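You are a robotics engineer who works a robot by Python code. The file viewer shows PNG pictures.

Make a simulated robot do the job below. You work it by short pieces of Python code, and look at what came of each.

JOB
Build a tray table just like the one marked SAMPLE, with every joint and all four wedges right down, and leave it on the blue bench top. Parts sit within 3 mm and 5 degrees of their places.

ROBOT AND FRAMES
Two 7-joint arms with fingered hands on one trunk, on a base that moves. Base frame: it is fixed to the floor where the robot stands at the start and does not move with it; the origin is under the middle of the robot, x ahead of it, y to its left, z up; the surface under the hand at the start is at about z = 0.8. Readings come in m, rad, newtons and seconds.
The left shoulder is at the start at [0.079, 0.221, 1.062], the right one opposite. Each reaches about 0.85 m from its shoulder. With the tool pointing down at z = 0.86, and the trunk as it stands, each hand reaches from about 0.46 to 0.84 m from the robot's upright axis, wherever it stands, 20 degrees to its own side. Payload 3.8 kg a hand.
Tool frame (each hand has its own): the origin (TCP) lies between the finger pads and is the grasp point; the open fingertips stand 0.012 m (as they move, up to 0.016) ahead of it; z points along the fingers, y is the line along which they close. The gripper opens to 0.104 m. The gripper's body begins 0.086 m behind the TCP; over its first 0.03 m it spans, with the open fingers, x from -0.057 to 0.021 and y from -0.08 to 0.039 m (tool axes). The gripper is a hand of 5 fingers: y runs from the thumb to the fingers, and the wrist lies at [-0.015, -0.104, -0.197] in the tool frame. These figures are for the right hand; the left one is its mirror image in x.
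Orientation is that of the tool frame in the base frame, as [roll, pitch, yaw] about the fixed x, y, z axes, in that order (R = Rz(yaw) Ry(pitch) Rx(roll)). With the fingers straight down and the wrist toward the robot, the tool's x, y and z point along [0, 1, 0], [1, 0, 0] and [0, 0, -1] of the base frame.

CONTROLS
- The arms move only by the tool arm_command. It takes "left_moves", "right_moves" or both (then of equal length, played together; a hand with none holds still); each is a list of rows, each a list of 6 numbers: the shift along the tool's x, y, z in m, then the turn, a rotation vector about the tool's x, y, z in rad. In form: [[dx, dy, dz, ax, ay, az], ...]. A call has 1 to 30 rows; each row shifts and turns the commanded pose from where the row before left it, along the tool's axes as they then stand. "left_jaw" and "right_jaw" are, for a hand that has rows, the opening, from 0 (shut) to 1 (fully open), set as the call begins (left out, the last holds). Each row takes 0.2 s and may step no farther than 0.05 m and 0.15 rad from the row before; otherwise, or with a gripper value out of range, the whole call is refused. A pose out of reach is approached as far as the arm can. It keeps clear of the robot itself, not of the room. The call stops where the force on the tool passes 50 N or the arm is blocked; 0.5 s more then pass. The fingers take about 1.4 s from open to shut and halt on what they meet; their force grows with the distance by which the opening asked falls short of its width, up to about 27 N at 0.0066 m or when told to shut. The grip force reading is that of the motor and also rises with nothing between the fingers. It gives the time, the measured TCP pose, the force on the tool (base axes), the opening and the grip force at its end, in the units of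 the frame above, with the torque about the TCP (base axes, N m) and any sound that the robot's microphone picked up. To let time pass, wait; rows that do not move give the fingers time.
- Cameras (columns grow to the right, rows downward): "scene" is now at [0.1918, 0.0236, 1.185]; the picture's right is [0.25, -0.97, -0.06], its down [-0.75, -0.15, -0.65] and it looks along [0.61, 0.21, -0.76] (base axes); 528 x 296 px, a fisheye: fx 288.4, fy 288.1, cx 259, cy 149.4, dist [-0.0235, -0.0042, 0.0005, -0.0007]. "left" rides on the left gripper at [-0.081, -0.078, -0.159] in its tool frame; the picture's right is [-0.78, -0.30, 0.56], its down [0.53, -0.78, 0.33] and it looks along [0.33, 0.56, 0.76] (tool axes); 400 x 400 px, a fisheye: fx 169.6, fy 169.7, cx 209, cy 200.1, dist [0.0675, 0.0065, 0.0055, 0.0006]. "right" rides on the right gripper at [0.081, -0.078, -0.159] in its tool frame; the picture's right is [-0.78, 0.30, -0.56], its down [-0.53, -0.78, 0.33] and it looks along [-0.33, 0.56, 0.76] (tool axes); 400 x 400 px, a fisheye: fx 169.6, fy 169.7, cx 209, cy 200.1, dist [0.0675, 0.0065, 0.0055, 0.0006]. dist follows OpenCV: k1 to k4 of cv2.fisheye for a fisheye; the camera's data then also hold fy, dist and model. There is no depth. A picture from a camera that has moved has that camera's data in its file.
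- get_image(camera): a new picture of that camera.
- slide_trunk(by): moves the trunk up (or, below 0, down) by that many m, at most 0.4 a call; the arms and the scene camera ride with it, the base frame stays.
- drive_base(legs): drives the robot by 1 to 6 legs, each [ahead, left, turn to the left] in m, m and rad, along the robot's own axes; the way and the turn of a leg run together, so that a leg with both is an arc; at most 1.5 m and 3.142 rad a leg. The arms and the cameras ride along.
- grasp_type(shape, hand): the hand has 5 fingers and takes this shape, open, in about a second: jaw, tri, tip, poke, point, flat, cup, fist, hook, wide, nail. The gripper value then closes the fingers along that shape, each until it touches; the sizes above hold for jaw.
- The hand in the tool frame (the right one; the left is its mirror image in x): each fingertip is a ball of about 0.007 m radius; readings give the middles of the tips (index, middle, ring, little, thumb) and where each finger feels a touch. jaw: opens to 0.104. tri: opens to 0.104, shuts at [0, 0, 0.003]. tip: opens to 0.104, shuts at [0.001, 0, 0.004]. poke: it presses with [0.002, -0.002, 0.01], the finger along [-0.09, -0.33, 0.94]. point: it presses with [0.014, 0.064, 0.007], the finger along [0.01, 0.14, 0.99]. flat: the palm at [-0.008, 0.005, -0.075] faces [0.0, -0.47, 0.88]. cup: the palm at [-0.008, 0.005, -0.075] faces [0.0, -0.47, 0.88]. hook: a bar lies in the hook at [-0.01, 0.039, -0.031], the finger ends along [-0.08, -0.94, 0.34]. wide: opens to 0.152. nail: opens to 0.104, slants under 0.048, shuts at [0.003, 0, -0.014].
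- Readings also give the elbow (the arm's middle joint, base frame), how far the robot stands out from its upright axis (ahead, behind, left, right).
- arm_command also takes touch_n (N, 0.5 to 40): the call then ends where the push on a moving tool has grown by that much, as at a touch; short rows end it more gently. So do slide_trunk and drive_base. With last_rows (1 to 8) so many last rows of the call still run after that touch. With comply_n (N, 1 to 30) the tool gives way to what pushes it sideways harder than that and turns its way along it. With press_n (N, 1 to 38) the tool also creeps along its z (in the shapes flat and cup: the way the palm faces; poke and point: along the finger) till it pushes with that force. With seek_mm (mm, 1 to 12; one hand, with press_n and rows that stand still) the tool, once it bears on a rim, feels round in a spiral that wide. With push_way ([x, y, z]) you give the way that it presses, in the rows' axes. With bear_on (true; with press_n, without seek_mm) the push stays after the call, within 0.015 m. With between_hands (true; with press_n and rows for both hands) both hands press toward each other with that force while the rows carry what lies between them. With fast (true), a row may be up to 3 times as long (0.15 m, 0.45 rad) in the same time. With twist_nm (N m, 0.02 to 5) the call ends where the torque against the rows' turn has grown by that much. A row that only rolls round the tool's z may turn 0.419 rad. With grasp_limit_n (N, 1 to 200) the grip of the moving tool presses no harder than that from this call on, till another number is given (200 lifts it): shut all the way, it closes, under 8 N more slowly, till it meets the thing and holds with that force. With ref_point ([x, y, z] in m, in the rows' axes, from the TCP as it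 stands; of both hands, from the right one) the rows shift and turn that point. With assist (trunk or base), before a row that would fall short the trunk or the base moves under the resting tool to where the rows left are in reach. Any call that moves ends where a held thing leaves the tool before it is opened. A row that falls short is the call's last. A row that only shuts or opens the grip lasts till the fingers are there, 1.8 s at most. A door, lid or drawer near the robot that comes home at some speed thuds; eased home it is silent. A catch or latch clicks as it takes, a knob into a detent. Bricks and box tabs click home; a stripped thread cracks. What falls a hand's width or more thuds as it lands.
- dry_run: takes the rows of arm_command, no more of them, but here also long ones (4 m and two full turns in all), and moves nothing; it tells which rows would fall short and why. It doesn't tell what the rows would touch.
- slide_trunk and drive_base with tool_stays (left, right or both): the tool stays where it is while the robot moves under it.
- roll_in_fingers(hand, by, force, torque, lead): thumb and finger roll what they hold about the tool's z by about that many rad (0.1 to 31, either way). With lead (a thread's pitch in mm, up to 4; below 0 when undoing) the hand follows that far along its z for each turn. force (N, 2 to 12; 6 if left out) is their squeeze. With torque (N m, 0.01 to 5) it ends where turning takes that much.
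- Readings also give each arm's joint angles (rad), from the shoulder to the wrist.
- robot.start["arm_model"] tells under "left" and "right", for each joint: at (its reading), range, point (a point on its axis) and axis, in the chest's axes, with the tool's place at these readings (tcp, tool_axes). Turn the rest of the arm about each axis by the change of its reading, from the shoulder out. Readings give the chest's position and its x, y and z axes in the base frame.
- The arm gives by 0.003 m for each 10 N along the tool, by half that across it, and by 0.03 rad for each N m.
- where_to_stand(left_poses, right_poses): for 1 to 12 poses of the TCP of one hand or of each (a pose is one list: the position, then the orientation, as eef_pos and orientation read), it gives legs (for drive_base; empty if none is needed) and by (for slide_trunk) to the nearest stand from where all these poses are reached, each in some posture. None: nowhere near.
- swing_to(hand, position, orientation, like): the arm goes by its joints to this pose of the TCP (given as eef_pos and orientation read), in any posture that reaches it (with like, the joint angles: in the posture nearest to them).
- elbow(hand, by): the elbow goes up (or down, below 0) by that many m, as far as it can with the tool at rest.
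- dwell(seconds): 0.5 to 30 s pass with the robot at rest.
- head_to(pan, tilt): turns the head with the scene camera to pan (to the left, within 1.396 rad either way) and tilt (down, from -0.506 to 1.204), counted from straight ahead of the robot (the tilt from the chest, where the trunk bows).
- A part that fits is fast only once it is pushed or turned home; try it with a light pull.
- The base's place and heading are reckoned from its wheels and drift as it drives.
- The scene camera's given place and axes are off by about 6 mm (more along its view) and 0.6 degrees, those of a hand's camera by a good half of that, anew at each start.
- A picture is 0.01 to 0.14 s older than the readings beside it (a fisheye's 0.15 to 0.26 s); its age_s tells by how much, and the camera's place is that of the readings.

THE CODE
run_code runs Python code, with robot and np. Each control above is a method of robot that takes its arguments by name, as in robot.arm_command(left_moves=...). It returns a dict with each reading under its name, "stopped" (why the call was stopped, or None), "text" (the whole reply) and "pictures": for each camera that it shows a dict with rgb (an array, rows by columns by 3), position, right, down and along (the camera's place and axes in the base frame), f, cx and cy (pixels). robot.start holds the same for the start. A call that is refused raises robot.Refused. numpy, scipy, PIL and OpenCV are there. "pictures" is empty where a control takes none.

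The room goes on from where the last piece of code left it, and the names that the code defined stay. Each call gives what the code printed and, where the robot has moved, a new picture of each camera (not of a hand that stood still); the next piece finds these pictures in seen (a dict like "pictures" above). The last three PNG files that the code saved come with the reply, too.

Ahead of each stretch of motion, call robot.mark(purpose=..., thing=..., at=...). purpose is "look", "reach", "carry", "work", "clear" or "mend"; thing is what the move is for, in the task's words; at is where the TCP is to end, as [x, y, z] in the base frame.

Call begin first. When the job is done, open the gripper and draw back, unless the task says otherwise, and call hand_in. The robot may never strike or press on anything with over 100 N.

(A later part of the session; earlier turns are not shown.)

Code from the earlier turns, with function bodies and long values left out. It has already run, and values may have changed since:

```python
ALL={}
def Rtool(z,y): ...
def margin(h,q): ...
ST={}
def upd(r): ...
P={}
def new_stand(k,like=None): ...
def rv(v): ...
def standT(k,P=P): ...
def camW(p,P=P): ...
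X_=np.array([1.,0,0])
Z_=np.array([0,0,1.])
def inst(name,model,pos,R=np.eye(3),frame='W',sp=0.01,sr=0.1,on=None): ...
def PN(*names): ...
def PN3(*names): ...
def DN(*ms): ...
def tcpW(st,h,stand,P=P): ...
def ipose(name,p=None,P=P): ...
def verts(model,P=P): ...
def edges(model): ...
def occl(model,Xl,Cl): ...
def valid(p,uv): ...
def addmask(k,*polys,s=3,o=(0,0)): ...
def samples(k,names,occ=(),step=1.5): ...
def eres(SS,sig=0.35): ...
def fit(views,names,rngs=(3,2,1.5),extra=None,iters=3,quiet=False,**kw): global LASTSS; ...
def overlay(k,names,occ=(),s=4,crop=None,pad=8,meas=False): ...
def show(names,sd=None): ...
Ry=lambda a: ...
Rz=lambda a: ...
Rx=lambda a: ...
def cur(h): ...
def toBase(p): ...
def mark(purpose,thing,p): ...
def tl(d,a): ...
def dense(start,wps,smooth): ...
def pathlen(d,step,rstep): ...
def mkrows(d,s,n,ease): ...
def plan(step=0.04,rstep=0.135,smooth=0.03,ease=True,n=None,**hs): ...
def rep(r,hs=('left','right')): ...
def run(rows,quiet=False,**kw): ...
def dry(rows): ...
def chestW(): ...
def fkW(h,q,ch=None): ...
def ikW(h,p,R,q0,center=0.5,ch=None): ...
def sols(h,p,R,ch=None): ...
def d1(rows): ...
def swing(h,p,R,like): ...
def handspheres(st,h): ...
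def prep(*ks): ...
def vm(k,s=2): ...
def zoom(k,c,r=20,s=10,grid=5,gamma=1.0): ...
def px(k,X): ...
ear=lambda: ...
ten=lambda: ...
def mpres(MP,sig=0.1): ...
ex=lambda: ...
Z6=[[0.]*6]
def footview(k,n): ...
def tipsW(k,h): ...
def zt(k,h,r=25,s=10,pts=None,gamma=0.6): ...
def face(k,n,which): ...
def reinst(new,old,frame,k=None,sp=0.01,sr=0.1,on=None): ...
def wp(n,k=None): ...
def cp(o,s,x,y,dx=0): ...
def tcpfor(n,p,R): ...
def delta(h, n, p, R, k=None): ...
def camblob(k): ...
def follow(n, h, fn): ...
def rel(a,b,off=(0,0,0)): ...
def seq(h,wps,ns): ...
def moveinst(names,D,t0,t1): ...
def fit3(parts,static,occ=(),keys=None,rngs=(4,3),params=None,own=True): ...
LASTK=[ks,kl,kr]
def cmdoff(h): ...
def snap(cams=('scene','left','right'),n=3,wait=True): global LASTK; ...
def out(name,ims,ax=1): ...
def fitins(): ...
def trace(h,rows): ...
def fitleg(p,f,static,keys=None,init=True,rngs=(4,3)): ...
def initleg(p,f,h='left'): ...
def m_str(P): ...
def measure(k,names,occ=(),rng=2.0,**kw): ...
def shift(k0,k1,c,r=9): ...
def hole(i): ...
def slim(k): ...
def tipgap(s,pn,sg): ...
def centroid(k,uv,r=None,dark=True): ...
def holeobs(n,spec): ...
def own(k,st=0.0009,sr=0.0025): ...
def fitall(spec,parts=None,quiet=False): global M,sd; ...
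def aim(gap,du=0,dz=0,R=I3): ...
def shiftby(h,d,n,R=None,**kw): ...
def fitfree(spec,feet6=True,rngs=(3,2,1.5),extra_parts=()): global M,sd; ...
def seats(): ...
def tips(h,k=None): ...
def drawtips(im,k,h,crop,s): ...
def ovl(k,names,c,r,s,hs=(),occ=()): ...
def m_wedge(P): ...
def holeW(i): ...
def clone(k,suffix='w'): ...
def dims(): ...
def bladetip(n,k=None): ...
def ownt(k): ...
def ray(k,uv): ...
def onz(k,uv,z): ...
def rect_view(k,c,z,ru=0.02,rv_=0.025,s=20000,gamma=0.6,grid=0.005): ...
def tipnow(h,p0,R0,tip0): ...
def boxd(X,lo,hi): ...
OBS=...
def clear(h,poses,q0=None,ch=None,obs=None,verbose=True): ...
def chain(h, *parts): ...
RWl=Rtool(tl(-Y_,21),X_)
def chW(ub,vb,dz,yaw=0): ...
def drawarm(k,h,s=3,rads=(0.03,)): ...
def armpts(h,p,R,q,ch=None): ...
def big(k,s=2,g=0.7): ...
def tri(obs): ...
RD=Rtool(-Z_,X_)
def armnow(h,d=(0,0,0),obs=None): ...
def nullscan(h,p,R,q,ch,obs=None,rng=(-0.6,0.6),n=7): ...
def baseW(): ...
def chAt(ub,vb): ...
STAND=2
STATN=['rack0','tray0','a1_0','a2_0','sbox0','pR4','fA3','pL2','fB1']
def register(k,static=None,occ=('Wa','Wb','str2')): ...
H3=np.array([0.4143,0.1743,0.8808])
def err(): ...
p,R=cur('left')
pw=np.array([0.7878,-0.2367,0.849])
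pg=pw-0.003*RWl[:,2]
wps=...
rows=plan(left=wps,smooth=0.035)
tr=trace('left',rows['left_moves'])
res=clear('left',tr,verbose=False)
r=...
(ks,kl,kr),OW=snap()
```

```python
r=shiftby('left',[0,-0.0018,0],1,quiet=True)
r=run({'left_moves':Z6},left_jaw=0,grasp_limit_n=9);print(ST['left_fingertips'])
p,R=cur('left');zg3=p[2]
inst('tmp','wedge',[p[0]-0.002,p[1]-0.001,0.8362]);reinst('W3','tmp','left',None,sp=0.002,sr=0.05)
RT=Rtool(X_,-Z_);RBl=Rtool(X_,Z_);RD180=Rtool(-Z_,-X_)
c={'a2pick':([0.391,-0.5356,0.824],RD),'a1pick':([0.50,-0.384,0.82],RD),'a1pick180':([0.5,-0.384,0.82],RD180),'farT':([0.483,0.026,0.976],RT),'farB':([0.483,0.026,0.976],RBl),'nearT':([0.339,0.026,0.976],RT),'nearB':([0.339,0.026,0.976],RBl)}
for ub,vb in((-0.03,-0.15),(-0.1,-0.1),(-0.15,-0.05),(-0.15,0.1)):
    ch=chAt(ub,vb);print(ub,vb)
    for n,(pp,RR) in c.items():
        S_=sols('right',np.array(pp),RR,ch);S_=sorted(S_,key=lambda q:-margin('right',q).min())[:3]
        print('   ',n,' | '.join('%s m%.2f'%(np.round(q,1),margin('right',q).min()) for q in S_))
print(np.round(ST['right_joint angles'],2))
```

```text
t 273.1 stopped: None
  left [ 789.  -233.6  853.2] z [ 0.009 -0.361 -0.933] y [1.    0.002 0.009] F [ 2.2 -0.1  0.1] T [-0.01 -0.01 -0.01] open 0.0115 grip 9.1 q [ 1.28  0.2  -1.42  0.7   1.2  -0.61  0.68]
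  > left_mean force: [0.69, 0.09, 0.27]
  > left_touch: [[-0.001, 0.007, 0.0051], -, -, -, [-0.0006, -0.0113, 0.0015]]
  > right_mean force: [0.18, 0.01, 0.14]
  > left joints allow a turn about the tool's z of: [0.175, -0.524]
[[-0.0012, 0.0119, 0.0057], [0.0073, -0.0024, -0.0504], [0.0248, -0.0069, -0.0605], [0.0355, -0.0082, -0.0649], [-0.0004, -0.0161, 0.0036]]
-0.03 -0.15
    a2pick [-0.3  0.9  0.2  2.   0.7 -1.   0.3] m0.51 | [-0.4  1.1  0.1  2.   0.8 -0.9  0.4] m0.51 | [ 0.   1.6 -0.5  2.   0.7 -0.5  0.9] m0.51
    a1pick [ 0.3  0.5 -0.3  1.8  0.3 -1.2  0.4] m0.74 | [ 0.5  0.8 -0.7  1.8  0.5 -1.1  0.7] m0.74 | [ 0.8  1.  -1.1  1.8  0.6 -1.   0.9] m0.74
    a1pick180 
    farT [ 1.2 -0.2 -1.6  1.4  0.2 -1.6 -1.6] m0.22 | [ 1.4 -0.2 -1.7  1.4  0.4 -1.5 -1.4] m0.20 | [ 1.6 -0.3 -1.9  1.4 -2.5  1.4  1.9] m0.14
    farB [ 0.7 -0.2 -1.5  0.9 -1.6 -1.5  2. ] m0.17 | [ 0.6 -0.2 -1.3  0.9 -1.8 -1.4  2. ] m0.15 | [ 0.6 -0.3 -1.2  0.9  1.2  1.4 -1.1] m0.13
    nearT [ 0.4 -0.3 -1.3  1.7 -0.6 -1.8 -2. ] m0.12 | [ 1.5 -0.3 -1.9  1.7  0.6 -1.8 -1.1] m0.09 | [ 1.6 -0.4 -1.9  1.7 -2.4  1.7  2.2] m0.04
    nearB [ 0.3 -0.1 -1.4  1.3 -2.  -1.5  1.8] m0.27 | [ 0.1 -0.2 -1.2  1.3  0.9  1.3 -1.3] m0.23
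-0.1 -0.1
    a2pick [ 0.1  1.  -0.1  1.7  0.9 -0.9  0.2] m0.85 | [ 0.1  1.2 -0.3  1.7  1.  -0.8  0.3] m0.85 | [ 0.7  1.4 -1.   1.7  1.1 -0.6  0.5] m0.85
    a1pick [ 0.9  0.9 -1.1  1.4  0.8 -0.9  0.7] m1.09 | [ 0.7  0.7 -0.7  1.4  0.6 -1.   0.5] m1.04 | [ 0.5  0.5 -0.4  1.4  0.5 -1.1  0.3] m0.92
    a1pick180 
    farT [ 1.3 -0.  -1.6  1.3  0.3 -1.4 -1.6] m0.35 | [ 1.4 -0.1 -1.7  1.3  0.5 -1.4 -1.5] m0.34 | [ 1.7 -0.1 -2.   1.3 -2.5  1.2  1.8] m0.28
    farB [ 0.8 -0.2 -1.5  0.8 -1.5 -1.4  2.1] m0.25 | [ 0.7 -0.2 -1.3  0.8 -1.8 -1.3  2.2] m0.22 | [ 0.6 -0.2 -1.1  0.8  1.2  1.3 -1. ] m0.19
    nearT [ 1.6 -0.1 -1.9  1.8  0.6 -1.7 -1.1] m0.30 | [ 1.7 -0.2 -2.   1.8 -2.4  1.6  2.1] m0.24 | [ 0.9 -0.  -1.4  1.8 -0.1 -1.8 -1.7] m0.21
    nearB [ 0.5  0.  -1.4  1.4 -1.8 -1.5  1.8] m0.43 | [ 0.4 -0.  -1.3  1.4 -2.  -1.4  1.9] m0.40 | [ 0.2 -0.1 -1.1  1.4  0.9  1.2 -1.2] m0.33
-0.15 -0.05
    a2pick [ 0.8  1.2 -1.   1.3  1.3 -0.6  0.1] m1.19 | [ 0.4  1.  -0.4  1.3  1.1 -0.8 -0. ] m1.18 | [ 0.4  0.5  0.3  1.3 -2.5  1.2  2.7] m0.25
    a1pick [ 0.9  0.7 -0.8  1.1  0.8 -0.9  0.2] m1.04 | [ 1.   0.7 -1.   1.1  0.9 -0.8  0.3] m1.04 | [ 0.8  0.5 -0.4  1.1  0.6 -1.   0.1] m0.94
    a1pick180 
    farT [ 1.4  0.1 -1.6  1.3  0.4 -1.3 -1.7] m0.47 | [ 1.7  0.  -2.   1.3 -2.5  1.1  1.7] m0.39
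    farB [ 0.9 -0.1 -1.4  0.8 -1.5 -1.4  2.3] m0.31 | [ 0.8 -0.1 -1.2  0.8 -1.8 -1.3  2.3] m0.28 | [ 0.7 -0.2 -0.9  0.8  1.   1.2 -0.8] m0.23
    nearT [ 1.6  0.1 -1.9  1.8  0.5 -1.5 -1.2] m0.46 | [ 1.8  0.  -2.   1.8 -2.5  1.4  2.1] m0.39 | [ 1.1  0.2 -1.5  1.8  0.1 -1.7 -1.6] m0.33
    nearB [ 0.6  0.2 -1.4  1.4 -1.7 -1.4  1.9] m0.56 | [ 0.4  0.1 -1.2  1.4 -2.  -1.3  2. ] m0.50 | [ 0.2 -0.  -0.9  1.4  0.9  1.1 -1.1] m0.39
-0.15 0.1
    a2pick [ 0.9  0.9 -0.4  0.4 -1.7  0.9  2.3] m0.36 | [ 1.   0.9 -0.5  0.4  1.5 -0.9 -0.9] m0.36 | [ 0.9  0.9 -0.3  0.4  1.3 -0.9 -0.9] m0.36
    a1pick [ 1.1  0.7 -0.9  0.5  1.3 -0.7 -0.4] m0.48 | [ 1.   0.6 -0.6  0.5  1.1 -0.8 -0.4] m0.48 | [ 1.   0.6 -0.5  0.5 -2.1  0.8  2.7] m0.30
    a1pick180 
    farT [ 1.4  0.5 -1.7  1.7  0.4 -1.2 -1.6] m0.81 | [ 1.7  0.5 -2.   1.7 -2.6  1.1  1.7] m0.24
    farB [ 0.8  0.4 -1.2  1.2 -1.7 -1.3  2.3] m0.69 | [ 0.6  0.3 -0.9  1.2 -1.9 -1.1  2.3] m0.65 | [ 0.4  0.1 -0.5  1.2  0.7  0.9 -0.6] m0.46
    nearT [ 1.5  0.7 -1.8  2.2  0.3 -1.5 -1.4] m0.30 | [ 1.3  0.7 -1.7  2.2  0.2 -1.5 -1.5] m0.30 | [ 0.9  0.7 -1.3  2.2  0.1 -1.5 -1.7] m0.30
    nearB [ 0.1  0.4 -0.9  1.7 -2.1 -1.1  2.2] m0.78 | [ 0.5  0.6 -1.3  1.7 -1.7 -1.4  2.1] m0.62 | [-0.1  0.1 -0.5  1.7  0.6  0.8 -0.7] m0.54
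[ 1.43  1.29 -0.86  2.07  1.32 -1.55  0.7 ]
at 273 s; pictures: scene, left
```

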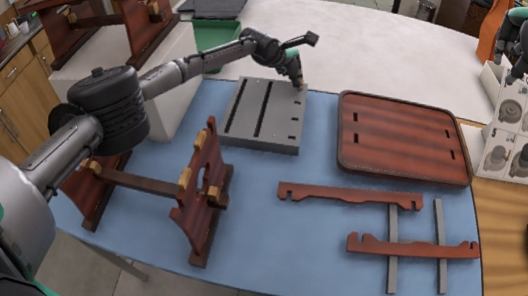

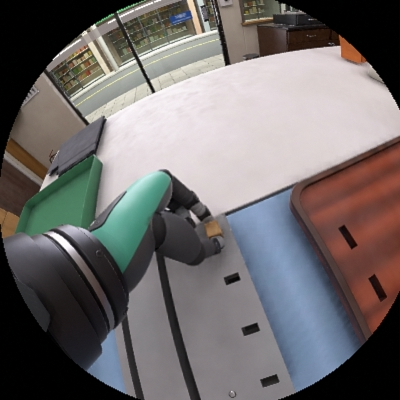

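```python
p,R=cur('left')
mark('carry','fourth wedge',[0.414,-0.092,0.896])
rows=chain('left',('seq',[(p+[0,0,0.006],R),(p+[0,0,0.018],R),(p+[0,0,0.036],R)],[1,1,1]),('plan',[(p+[0,0,0.07],R),(np.array([0.66,-0.285,1.075]),RWl)],dict(smooth=0.035)))
print(robot.dry_run(**rows)['text'][:60])
r=run(rows)
b=baseW();d=np.array([-0.15,-0.045])-b[:2]
for t in np.linspace(0,1,5): print(armnow('left',np.r_[d,0]*t),armnow('right',np.r_[d,0]*t))
(ks,kl,kr),OW=snap()
out('a.png',[zoom(kl,[212,230],25,15),zoom(ks,px(ks,cur('left')[0]-[0,0,0.012]),25,15)])
```

```text
every row is in reach
left fingertips at the last pose, as n
t 275.6 stopped: None
  left [ 662.4 -288.4 1074.5] z [ 0.001 -0.353 -0.936] y [ 1.     0.007 -0.001] F [ 0.2  0.2 -1.3] T [ 0.02 -0.02  0.03] open 0.0116 grip 9.1 q [ 1.61  0.52 -1.41  1.63  1.08 -1.15  1.3 ]
  > left_touch: [[-0.0017, 0.0057, 0.0039], -, -, -, [0.0, -0.0122, 0.0035]]
  > left joints allow a turn about the tool's z of: [2.094, -1.745]
[(0.108, 'elb', 'samp'), (0.121, 'elb', 'samp')] [(0.365, 'upper', 'bench'), (0.365, 'upper', 'bench')]
[(0.144, 'knuck', 'pR'), (0.15, 'fore', 'samp')] [(0.374, 'upper', 'bench'), (0.379, 'upper', 'bench')]
[(0.109, 'knuck', 'pR'), (0.121, 'knuck', 'pR')] [(0.385, 'cam', 'pR'), (0.394, 'upper', 'bench')]
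[(0.113, 'knuck', 'pR'), (0.116, 'knuck', 'samp')] [(0.354, 'cam', 'pR'), (0.359, 'palm', 'pR')]
[(0.126, 'knuck', 'samp'), (0.142, 'knuck', 'pR')] [(0.32, 'palm', 'pR'), (0.322, 'knuck', 'pR')]
at 276 s; pictures: scene, left, a.png
```

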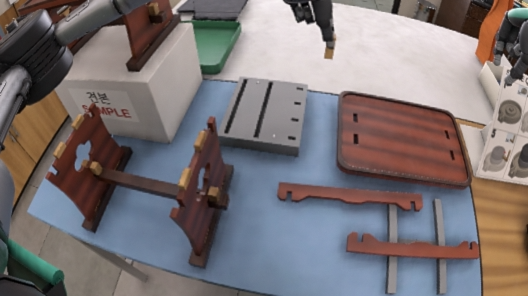

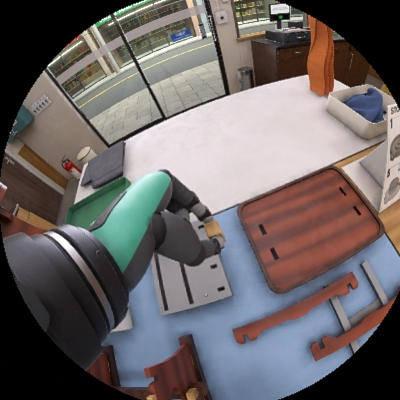

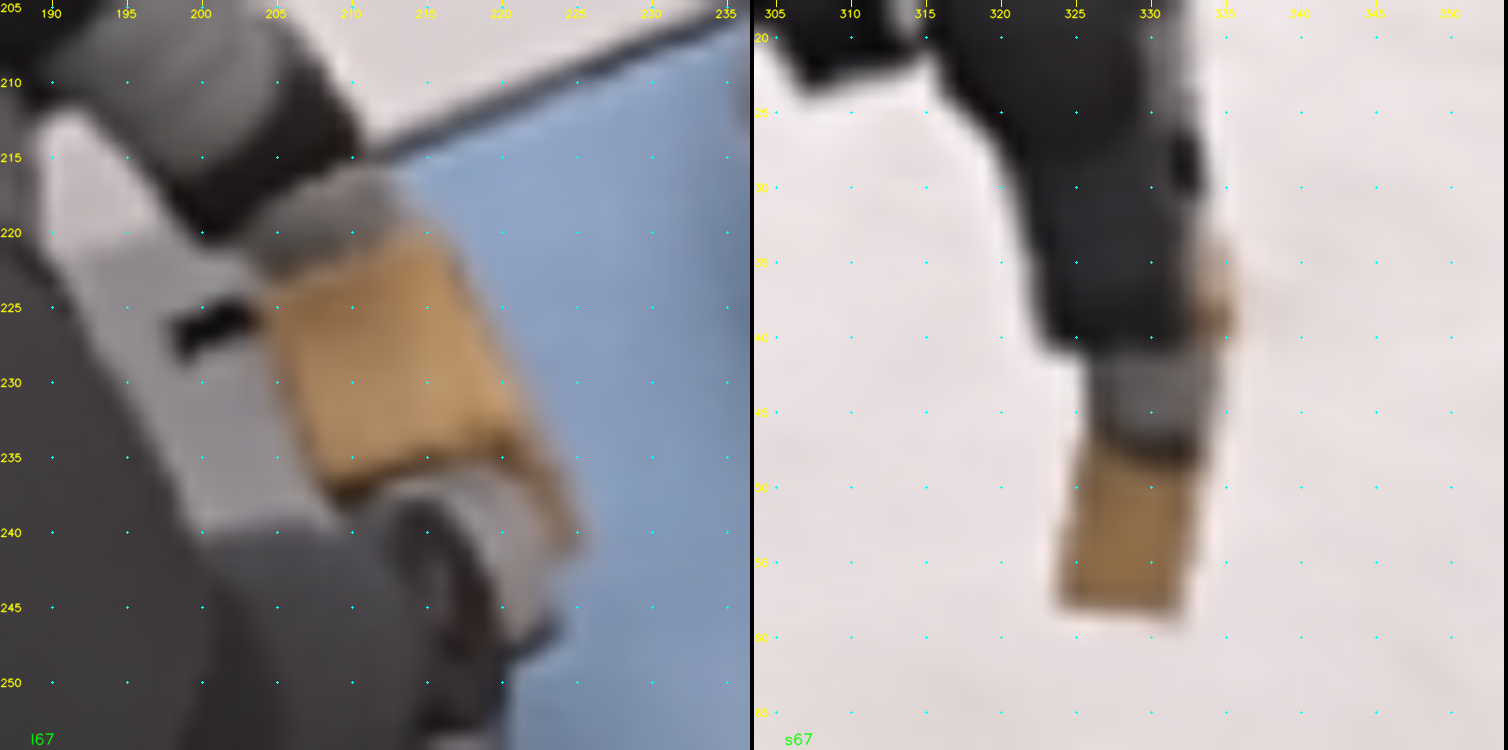

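```python
r=upd(robot.drive_base(legs=[[float(d[0]),float(d[1]),0.0]]));rep(r)
new_stand(3,like=2);STAND=3
r=upd(robot.head_to(pan=-0.18,tilt=0.68))
(ks,kl,kr),OW=snap();print(baseW())
inst('Wc','wedge',[0.4141,0.174,0.8808])
register(3,occ=('Wa','Wb','Wc','str2'))
H1=np.array([0.4135,-0.0945,0.8812])
pt,Rt=tcpfor('W3',H1+[0,0.021,0.0275+0.010],rv([0,0,0.0]))
rows=plan(left=[(pt+[0,0.008,0.06],Rt),(pt,Rt)]);print(robot.dry_run(**rows)['text'][:60])
_=clear('left',trace('left',rows['left_moves']))
```

```text
t 279.1 stopped: None
  left [ 420.9  -59.5 1074.5] z [ 0.002 -0.355 -0.935] y [ 1.     0.011 -0.002] F [ 0.4  0.5 -0.1] T [ 0.01 -0.   -0.01] open 0.0116 grip 9.3 q [ 1.61  0.53 -1.41  1.63  1.09 -1.15  1.29]
  right [ 310.  -336.1 1161. ] z [-0.006 -0.002 -1.   ] y [ 1.     0.007 -0.006] F [ 0.2  0.7 -0.8] T [-0.04 -0.   -0.02] open 0.0328 grip 0.1 q [ 1.42  1.3  -0.86  2.07  1.32 -1.55  0.7 ]
  > left_touch: [[-0.0005, 0.0056, 0.0048], -, -, -, [0.0, -0.012, 0.0033]]
[-0.15512932 -0.04735869  0.        ]
n 2269 mad px 0.094
[('st3.u', np.float64(2.77), np.float64(0.57)), ('st3.v', np.float64(0.88), np.float64(0.59)), ('st3.a', np.float64(-1.49), np.float64(1.31))]
s68 [np.float64(0.0), np.float64(0.59), np.float64(-1.04), np.float64(-0.71), np.float64(-1.88), np.float64(0.91)]
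l68 [np.float64(-0.24), np.float64(0.02), np.float64(1.13), np.float64(0.4), np.float64(0.02), np.float64(-0.82)]
r68 [np.float64(0.31), np.float64(-0.7), np.float64(-0.0), np.float64(1.07), np.float64(-0.29), np.float64(0.75)]
every row is in reach
left fingertips at the last pose, as n
[ 0.422 -0.063  1.054] clr 0.125 knuck-pR e 0.0000 marg 0.87 [ 1.59  0.54 -1.45  1.65  1.05 -1.11  1.32] elb [0.14 0.3  1.2 ]
[ 0.418 -0.064  1.019] clr 0.101 knuck-pR e 0.0000 marg 0.85 [ 1.53  0.55 -1.47  1.67  0.98 -1.06  1.35] elb [0.14 0.3  1.18]
[ 0.416 -0.066  0.985] clr 0.079 knuck-pR e 0.0000 marg 0.85 [ 1.45  0.54 -1.47  1.67  0.9  -1.02  1.37] elb [0.14 0.3  1.16]
[ 0.415 -0.07   0.951] clr 0.058 palm-pR e 0.0000 marg 0.88 [ 1.37  0.52 -1.47  1.64  0.82 -0.99  1.38] elb [0.13 0.29 1.14]
[ 0.415 -0.072  0.936] clr 0.050 palm-pR e 0.0000 marg 0.89 [ 1.33  0.51 -1.45  1.62  0.78 -0.98  1.38] elb [0.13 0.29 1.13]
at 281 s; pictures: scene, right, left
```

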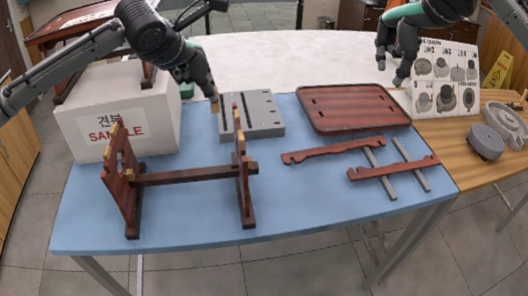

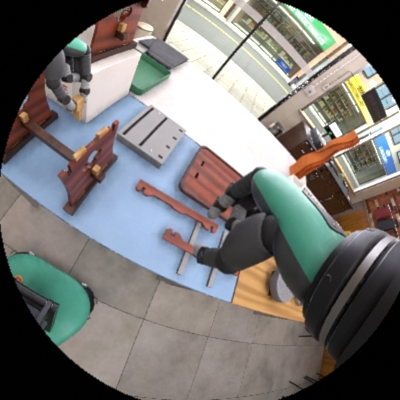

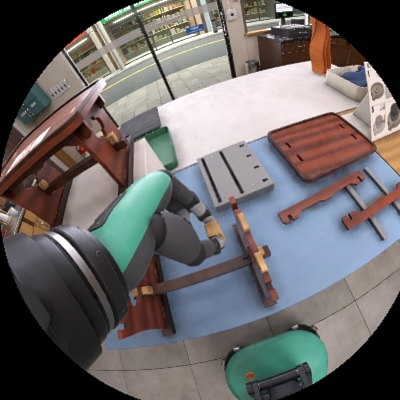

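```python
r=run(rows)
(ks,kl,kr),OW=snap()
VV={k:(['pR4','fA3','pL2','fB1','sbox0','rack0','a1_0','tray0'],['str2','Wa','Wb','Wc']) for k in LASTK}
fit(VV,[n for k in LASTK for n in PN('o_'+k)]+PN('pR4')+PN3('fA3'),rngs=(3,2,1.5));print([round(P[n]*1000,2) for n in PN('o_'+kl)]);wp('pR4');wp('fA3')
out('a.png',[ovl(kl,['W3','str2','pR4','fA3','Wa'],px(kl,H1),45,9,['left']),rect_view(kl,H1,H1[2],0.018,0.02,gamma=0.6)])
out('b.png',[zoom(kl,[212,230],25,15,gamma=0.7),zoom(ks,px(ks,H1+[0,0.01,0.015]),25,15,gamma=0.7)])
```

```text
t 282.2 stopped: None
  left [413.9 -73.8 935.6] z [ 0.008 -0.361 -0.933] y [ 1.    -0.003  0.01 ] F [0.8 0.3 0.4] T [0.02 0.01 0.  ] open 0.0116 grip 9.1 q [ 1.39  0.52 -1.53  1.63  0.81 -0.95  1.42]
  > left_touch: [[-0.0006, 0.0057, 0.004], -, -, -, [0.0001, -0.0119, 0.0034]]
  > left joints allow a turn about the tool's z of: [0.524, -1.92]
n 2275 mad px 0.100
[np.float64(-0.26), np.float64(1.25), np.float64(0.58), np.float64(2.78), np.float64(2.2), np.float64(-1.26)]
pR4 [ 413.1 -107.6  991.5] rot mrad [ 1.8 -0.1 -0.3]
fA3 [ 413.  -108.   799.7] rot mrad [ 0.   0.  -0.1]
at 283 s; pictures: scene, left, a.png, b.png
```

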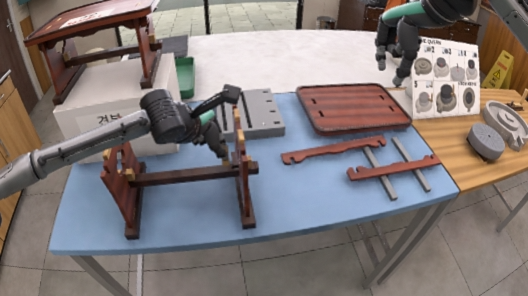

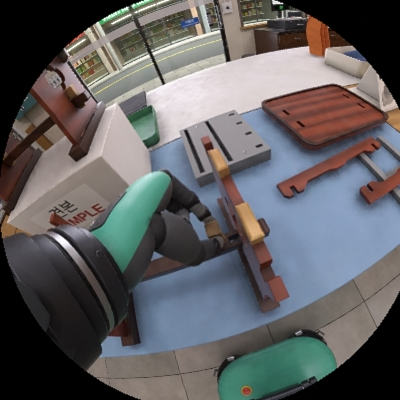

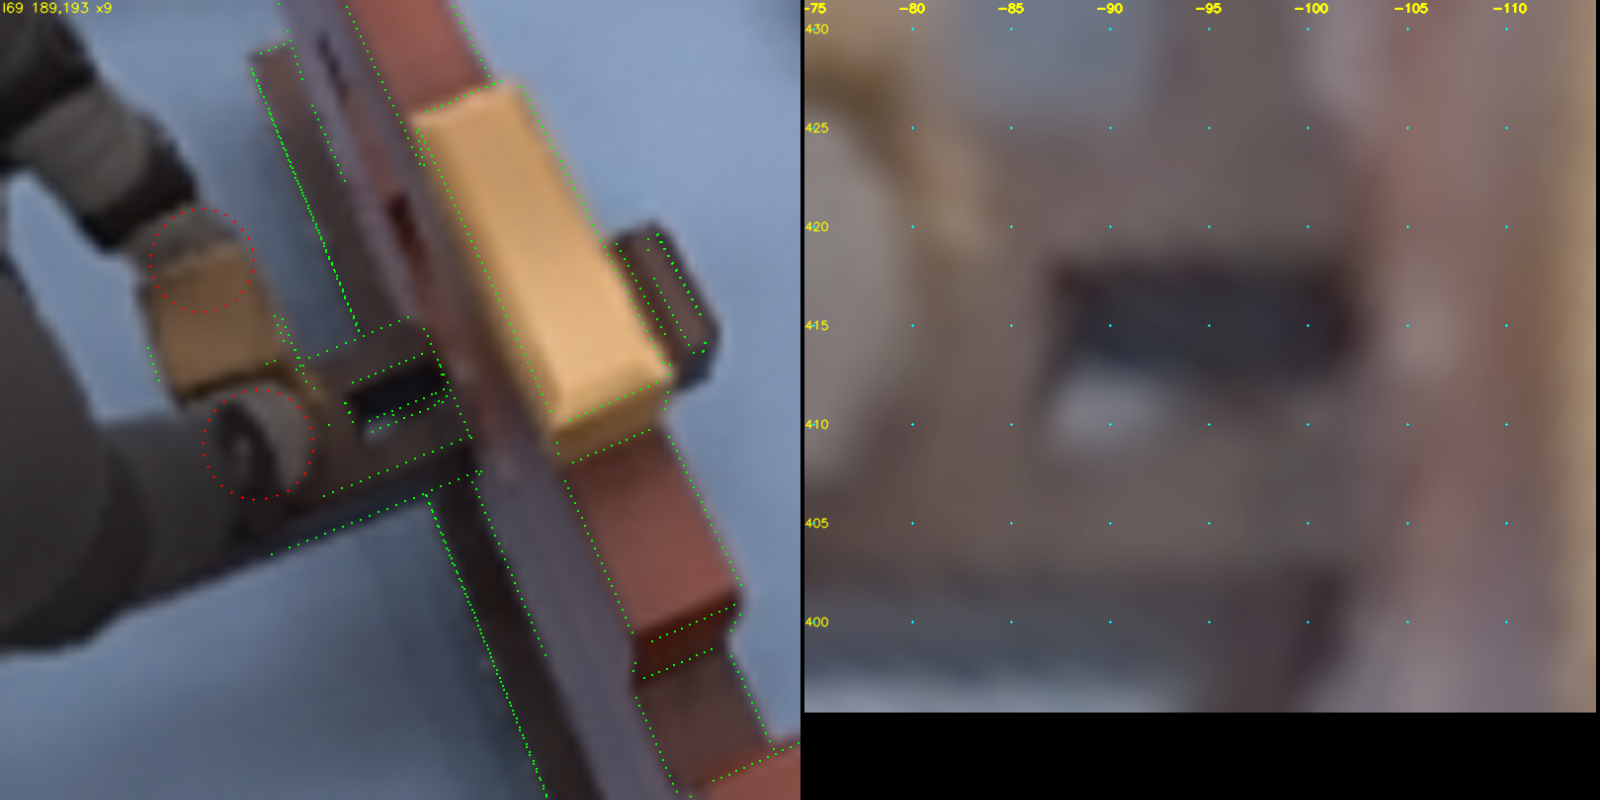

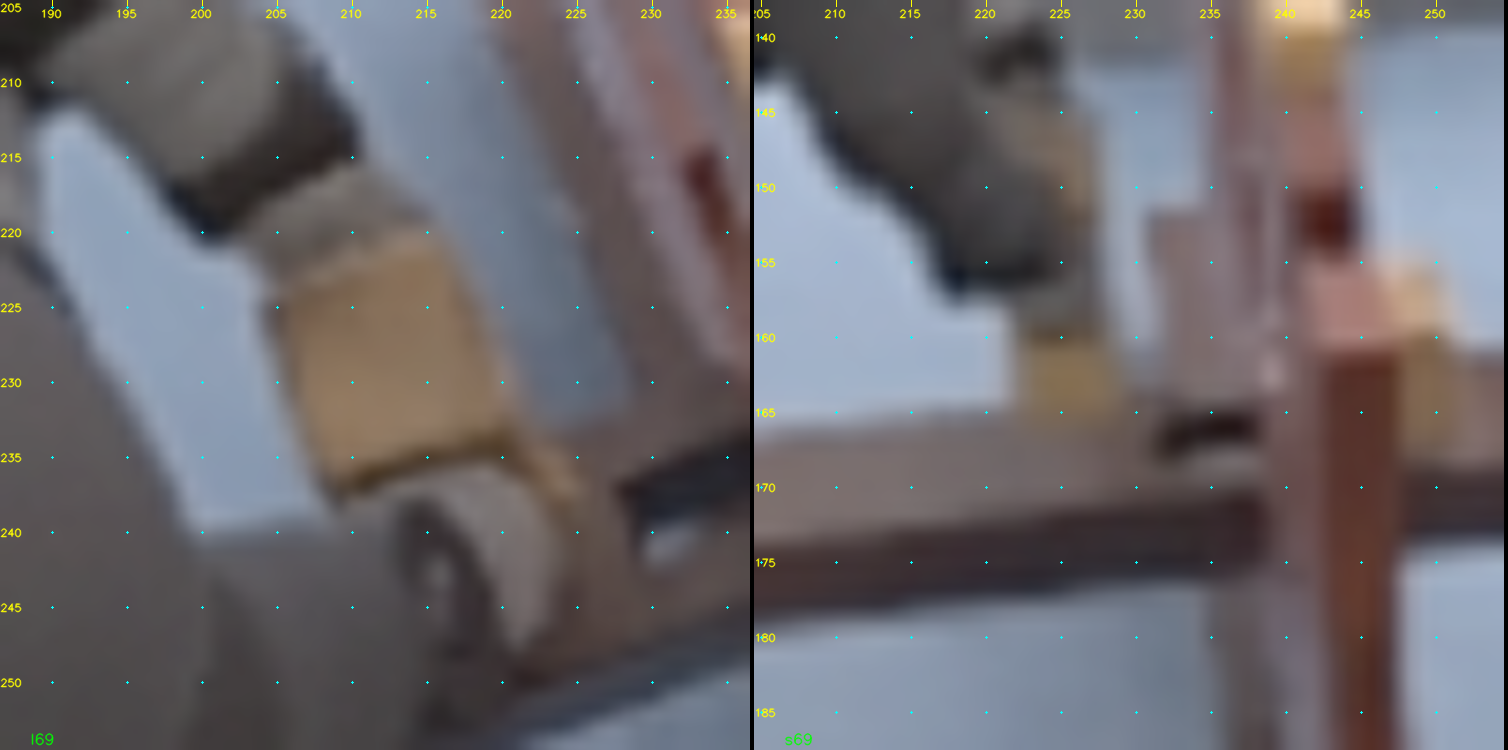

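```python
THUMB_L2=[(210,239),(213,236.8),(218,235.7),(221.5,238),(224,244),(222,250),(195,260),(195,240)]
addmask(clone(kl),THUMB_L2,s=1);addmask(clone('l67'),THUMB_L2,s=1)
addmask(clone('s67'),[(315,10),(333,10),(333,33),(332,41),(335.5,42),(334,49.5),(325,48),(315,41)],s=1)
# tilt from the clear scene picture taken while carrying
R67,t67=tcpW(ALL['l67']['st'],'left',2)
fit({'s67':(STATN,['Wa','Wb','str2']),'l67':(STATN,['Wa','Wb','str2'])},PN('o_s67')+PN('o_l67'),rngs=(3,2,1.5))
inst('tmpw','wedge',t67+[-0.003,-0.003,-0.0165],sp=[0.003,0.003,0.001],sr=[0.05,0.03,0.05])
sd=fit({'l67w':(['tmpw'],[]),'s67w':(['tmpw'],[])},PN('tmpw'),rngs=(3,2,1.5,1.2));print([round(sd[n]*1000,2) for n in PN('tmpw')]);Rw,tw=wp('tmpw')
ims=[ovl('l67w',['tmpw'],[214,230],18,14),ovl('s67w',['tmpw'],[329,45],18,14)]
Rc,tc=camW(ALL['l67']);Rc2,tc2=camW(ALL[kl]);D=Rc2@Rc.T
inst('tmpw','wedge',tc2+D@(tw-tc),D@Rw,sp=[0.002,0.002,0.001],sr=[0.01,0.02,0.03]);wp('tmpw');print(bladetip('tmpw'))
ims+=[ovl(kl+'w',['tmpw'],[214,230],18,14)]
out('a.png',ims);print(cur('left')[0]-[0,0,zg3-0.8362])
```

```text
n 2128 mad px 0.129
n 58 mad px 0.167
[np.float64(0.3), np.float64(0.1), np.float64(0.39), np.float64(5.63), np.float64(8.32), np.float64(14.97)]
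tmpw [ 657.5 -289.3 1058.8] rot mrad [22.9 -5.4  4.3]
tmpw [411.6 -75.  921.6] rot mrad [ 13.6 -19.9  -0.4]
[ 0.41213615 -0.0746007   0.89411438]
[ 0.41403715 -0.0738202   0.9185    ]
at 283 s; pictures: a.png
```

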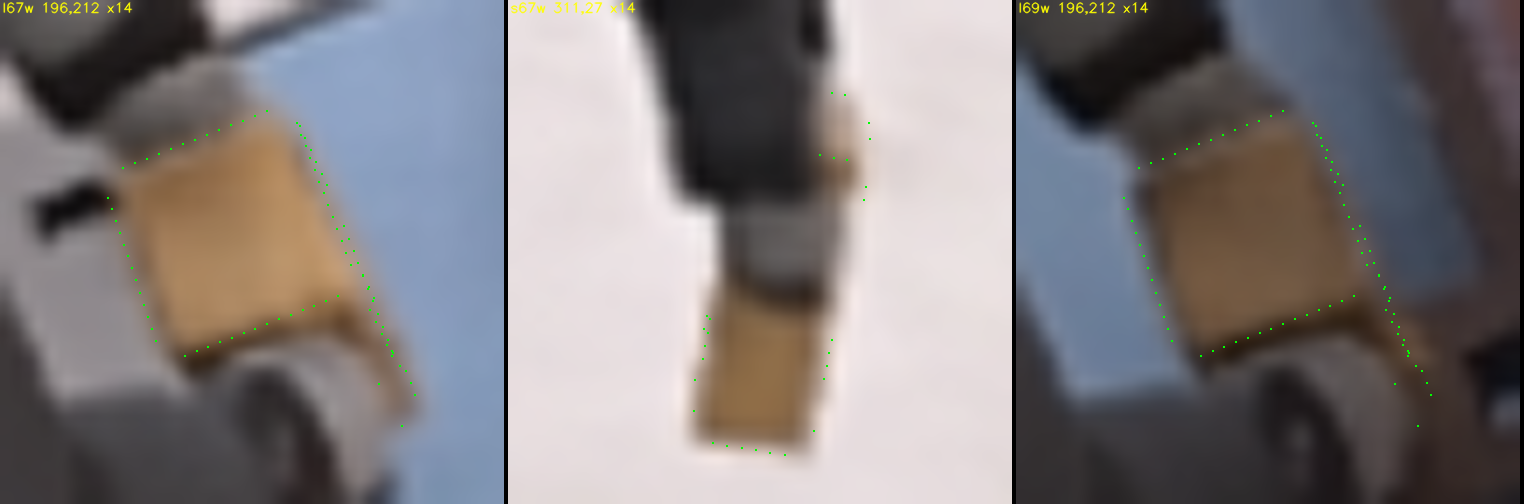

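```python
p0,R0w=cur('left');tip0=np.array([0.4129,-0.0749,0.8918]);H0=np.array([0.4136,-0.0953,0.8812])
tl_=R0w.T@(tip0-p0);Rn=rv([-0.015,0.008,0])@R0w
c=cmdoff('left');print(c)
pt=H0+[0,0,0.0035]-Rn@tl_-c*0.7
r=run(seq('left',[(p0+(pt-p0)*[0.8,0.8,0.6],Rn),(pt,Rn)],[2,2]))
upd(robot.dwell(seconds=0.5));print(np.round(err()*1000,2),standT(STAND)[0]@np.array(ST['left_mean force']),cmdoff('left'))
```

```text
[0.00052203 0.00114004 0.00042807]
t 284.5 stopped: None
  left [415.  -91.3 928.9] z [ 0.003 -0.375 -0.927] y [ 1.    -0.002  0.004] F [-0.   0.4  0. ] T [0.01 0.01 0.03] open 0.0116 grip 8.7 q [ 1.39  0.46 -1.55  1.58  0.79 -0.93  1.46]
  > left_touch: [[-0.0014, 0.0054, 0.0044], -, -, -, [0.0007, -0.011, 0.0021]]
  > left joints allow a turn about the tool's z of: [0.524, -1.745]
[-0.04  2.33  3.93] [ 0.11552006  0.18961834 -0.23      ] [ 0.00043265 -0.00217042  0.00010836]
at 285 s; pictures: scene, left
```

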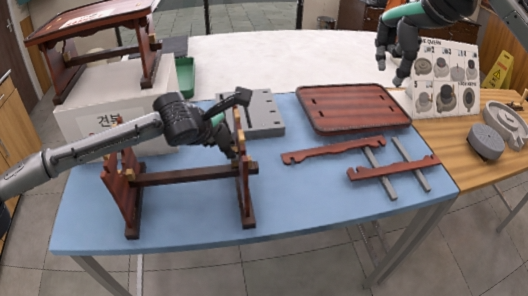

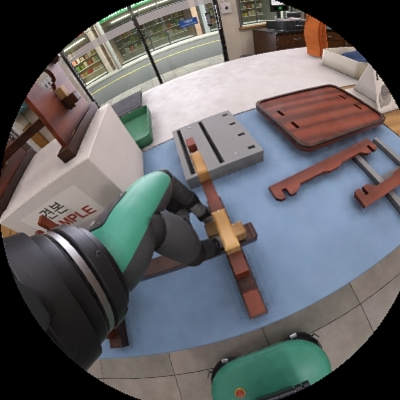

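```python
r=shiftby('left',[0,-0.0012,-0.001],1,quiet=True);e=err();print(np.round(e*1000,2),standT(STAND)[0]@np.array(r['left_contact_force']))
if abs(e[1])<0.0011 and abs(e[0])<0.001:
    mark('work','fourth wedge',[0.415,-0.0935,0.898])
    r=shiftby('left',[-0.5*e[0],-0.5*e[1],-0.009],3,touch_n=4);print(np.round(err()*1000,2))
    if not r['stopped']:
        r=shiftby('left',[0,0,-0.023],5,touch_n=6);print(np.round(err()*1000,2))
(ks,kl,kr),OW=snap();print(standT(STAND)[0]@np.array(ST['left_mean force']))
out('b.png',[zoom(kl,px(kl,H1),30,12,grid=10,gamma=0.6),zoom(ks,px(ks,H1),24,15,grid=10,gamma=0.6)])
```

```text
[1.11 0.1  2.72] [0.10193489 1.48310798 0.3       ]
[-0.11824476  0.37896989  0.42      ]
at 286 s; pictures: scene, b.png
```

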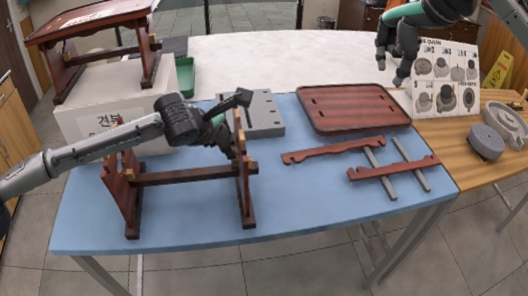

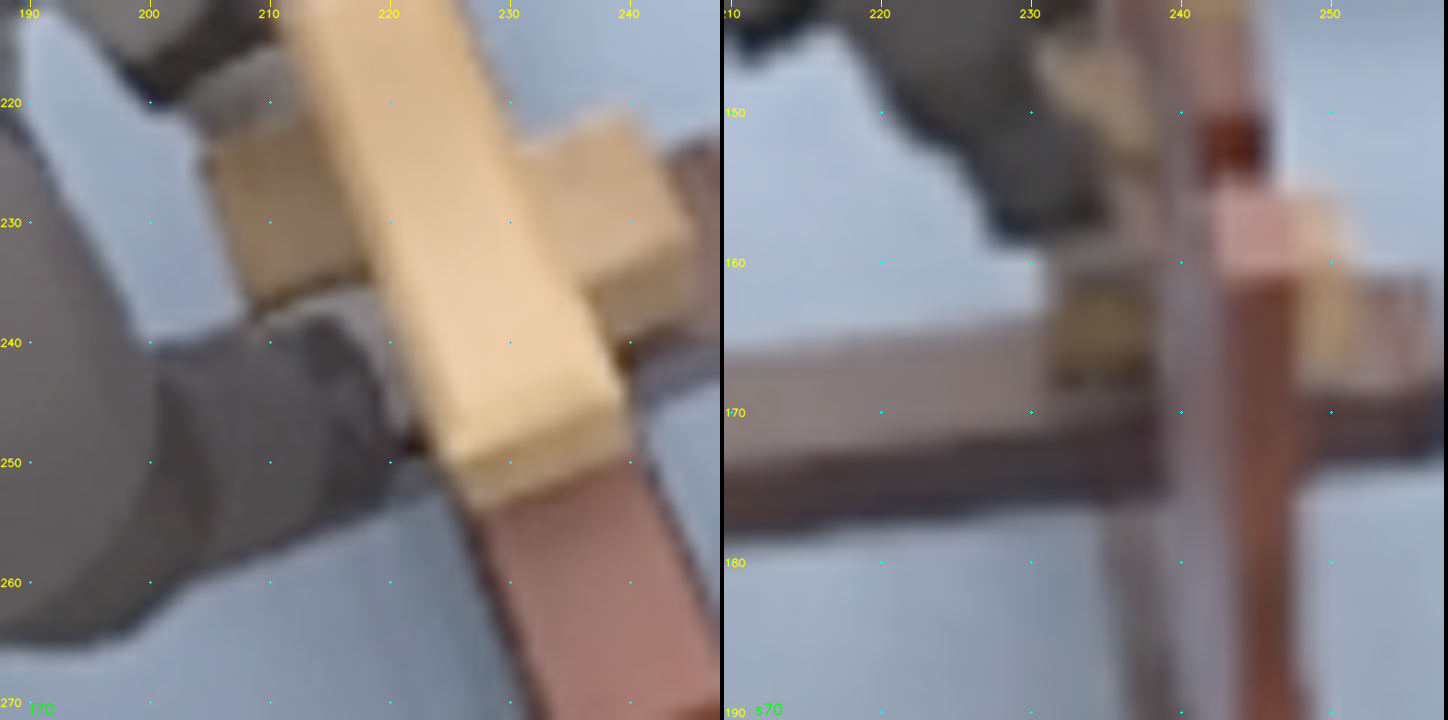

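```python
mark('work','fourth wedge',[0.415,-0.0935,0.898])
p,R=cur('left');e=err();print(e)
r=run(seq('left',[(p+[-0.0009,0.0002,-0.0008],R),(p+[-0.0009,0.0002,-0.010],R)],[1,3]),touch_n=4);print(np.round(err()*1000,2))
if not r['stopped']:
    r=shiftby('left',[0,0,-0.023],5,touch_n=6);print(np.round(err()*1000,2))
(ks,kl,kr),OW=snap();print(standT(STAND)[0]@np.array(ST['left_mean force']))
out('b.png',[zoom(kl,px(kl,H1),30,12,grid=10,gamma=0.6),zoom(ks,px(ks,H1),24,15,grid=10,gamma=0.6)])
```

```text
[ 0.00107512 -0.0001241   0.0027282 ]
t 287.4 stopped: stopped in row 4 (left hand): the force on the tool changed by as much as was asked; the commanded pose now lies on the row's line, as far along as the tool got
  left [414.5 -94.5 922.8] z [ 0.005 -0.372 -0.928] y [ 1.    -0.002  0.006] F [ 0.2 -0.3 -0.6] T [0.03 0.01 0.  ] open 0.012 grip 9.2 q [ 1.38  0.45 -1.55  1.57  0.78 -0.93  1.46]
  > left_touch: [[-0.0013, 0.0065, 0.0041], -, -, -, [-0.0005, -0.0125, 0.0023]]
  > left joints allow a turn about the tool's z of: [0.524, -1.745]
  > stopped in row 4 (left hand): the force on the tool changed by as much as was asked; the commanded pose now lies on the row's line, as far along as the tool got
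[-0.41 -0.83 -2.08]
[ 0.03033283  0.01949152 -0.03      ]
at 288 s; pictures: scene, left, b.png
```

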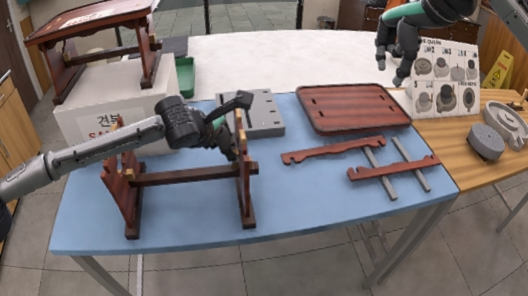

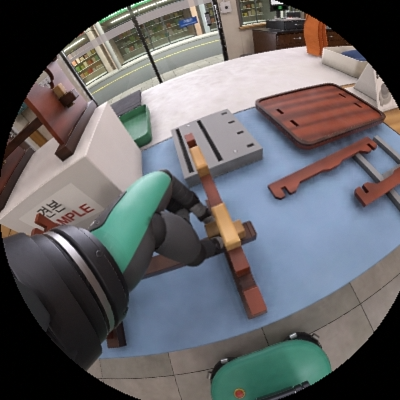

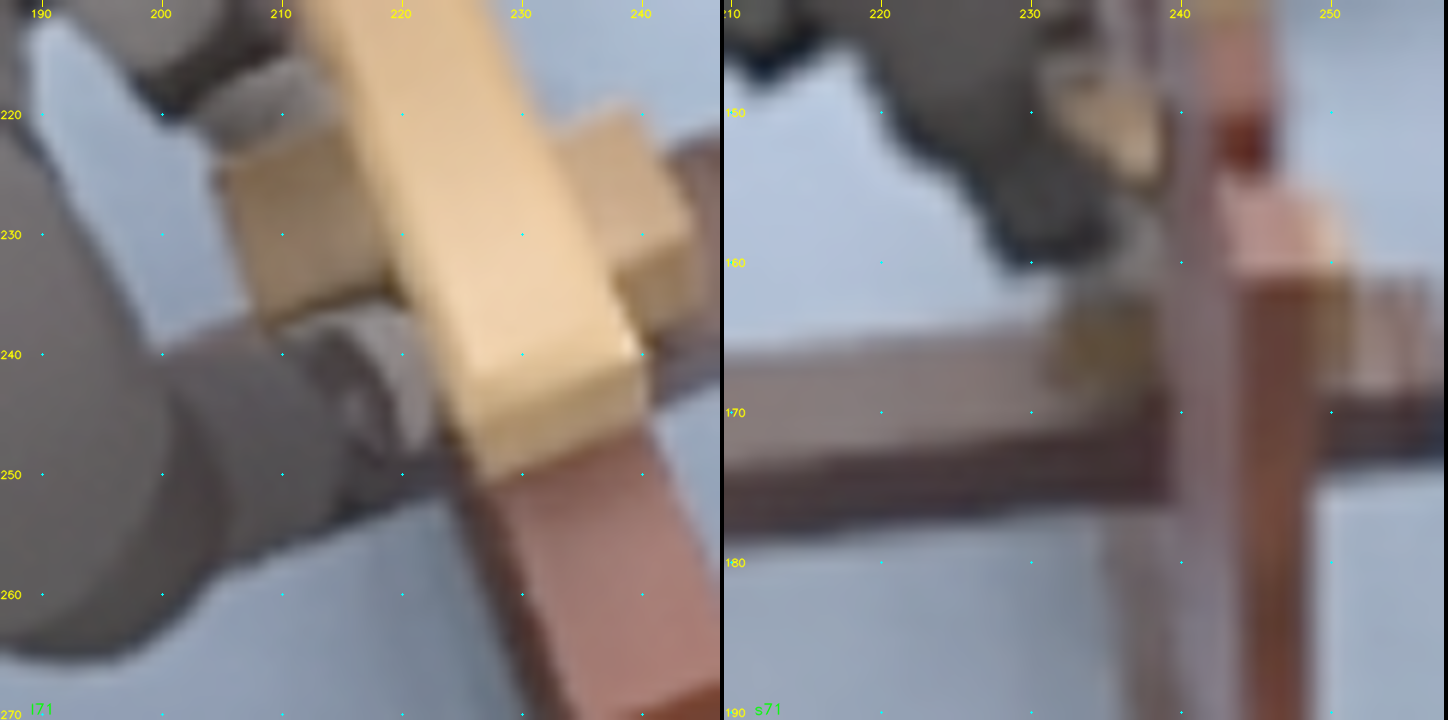

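```python
r=shiftby('left',[0,0.0005,-0.027],7,touch_n=6);print(np.round(err()*1000,2))
(ks,kl,kr),OW=snap();print(standT(STAND)[0]@np.array(ST['left_mean force']))
out('b.png',[zoom(kl,px(kl,H1),30,12,grid=10,gamma=0.6),zoom(ks,px(ks,H1),24,15,grid=10,gamma=0.6)])
```

```text
t 289.8 stopped: None
  left [415.5 -93.4 897.3] z [ 0.006 -0.375 -0.927] y [ 1.    -0.001  0.007] F [0.3 0.6 1.4] T [-0.01  0.   -0.03] open 0.012 grip 9.4 q [ 1.33  0.44 -1.56  1.54  0.73 -0.89  1.47]
  > left_touch: [[-0.0014, 0.0062, 0.0039], -, -, -, [0.0, -0.0114, 0.0028]]
  > left joints allow a turn about the tool's z of: [0.524, -1.745]
[  0.69   0.21 -27.58]
[0.43290967 0.71665139 1.53      ]
at 290 s; pictures: scene, left, b.png
```

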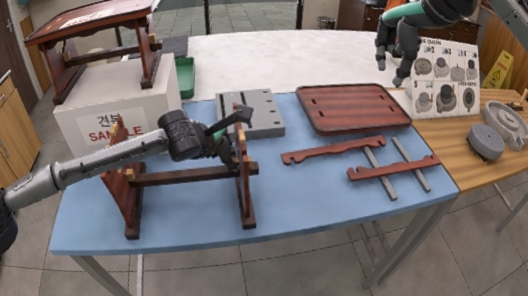

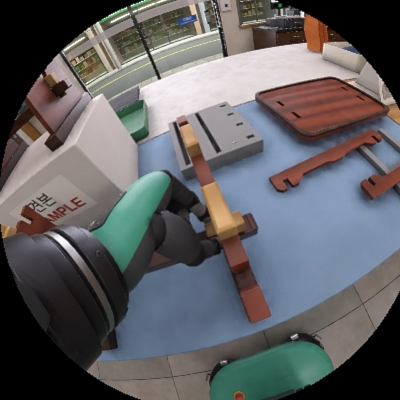

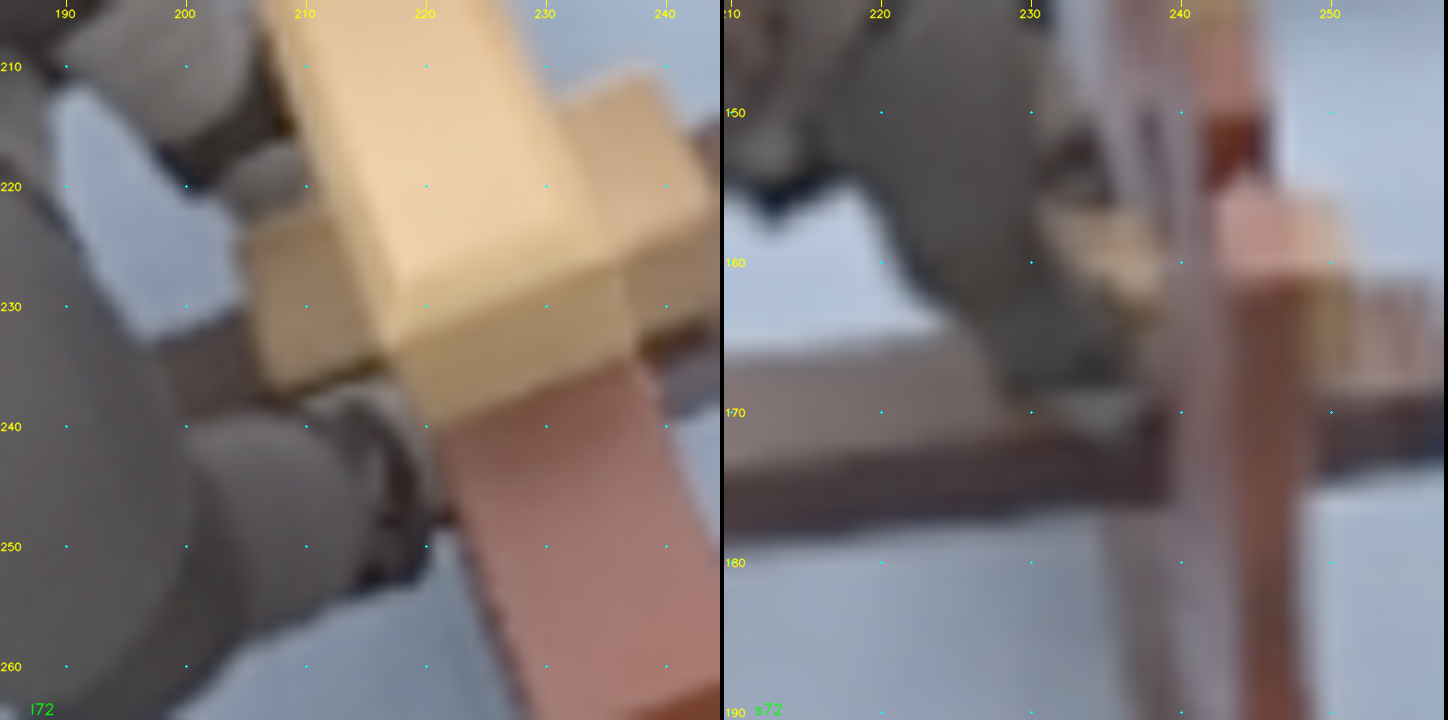

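```python
r=shiftby('left',[0,0,-0.0025],1,touch_n=4);print(np.round(err()*1000,2))
Ra,ta=wp('a2_0');print(Ra)
out('a.png',[rect_view('s61',[0.40,-0.5356],0.8255,0.05,0.09,s=6000,grid=0.01),rect_view('r60',[0.40,-0.5356],0.8255,0.05,0.09,s=6000,grid=0.01)],0)
```

```text
t 290.9 stopped: None
  left [414.1 -93.5 896.4] z [ 0.005 -0.375 -0.927] y [ 1.    -0.001  0.006] F [0.8 0.8 4.6] T [-0.01 -0.01  0.  ] open 0.0121 grip 8.7 q [ 1.32  0.44 -1.56  1.54  0.73 -0.88  1.47]
  > left_touch: [[-0.0008, 0.0059, 0.0039], -, -, -, [0.0001, -0.0121, 0.0031]]
  > left joints allow a turn about the tool's z of: [0.524, -1.745]
[ -0.83   0.09 -28.47]
a2_0 [ 376.6 -535.6  820.5] rot mrad [   -1.7 -1569.1     2. ]
[[ 1.72844448e-03 -1.70724371e-04 -9.99998492e-01]
 [ 2.32980183e-03  9.99997272e-01 -1.66697223e-04]
 [ 9.99995792e-01 -2.32951019e-03  1.72883751e-03]]
at 291 s; pictures: scene, a.png
```

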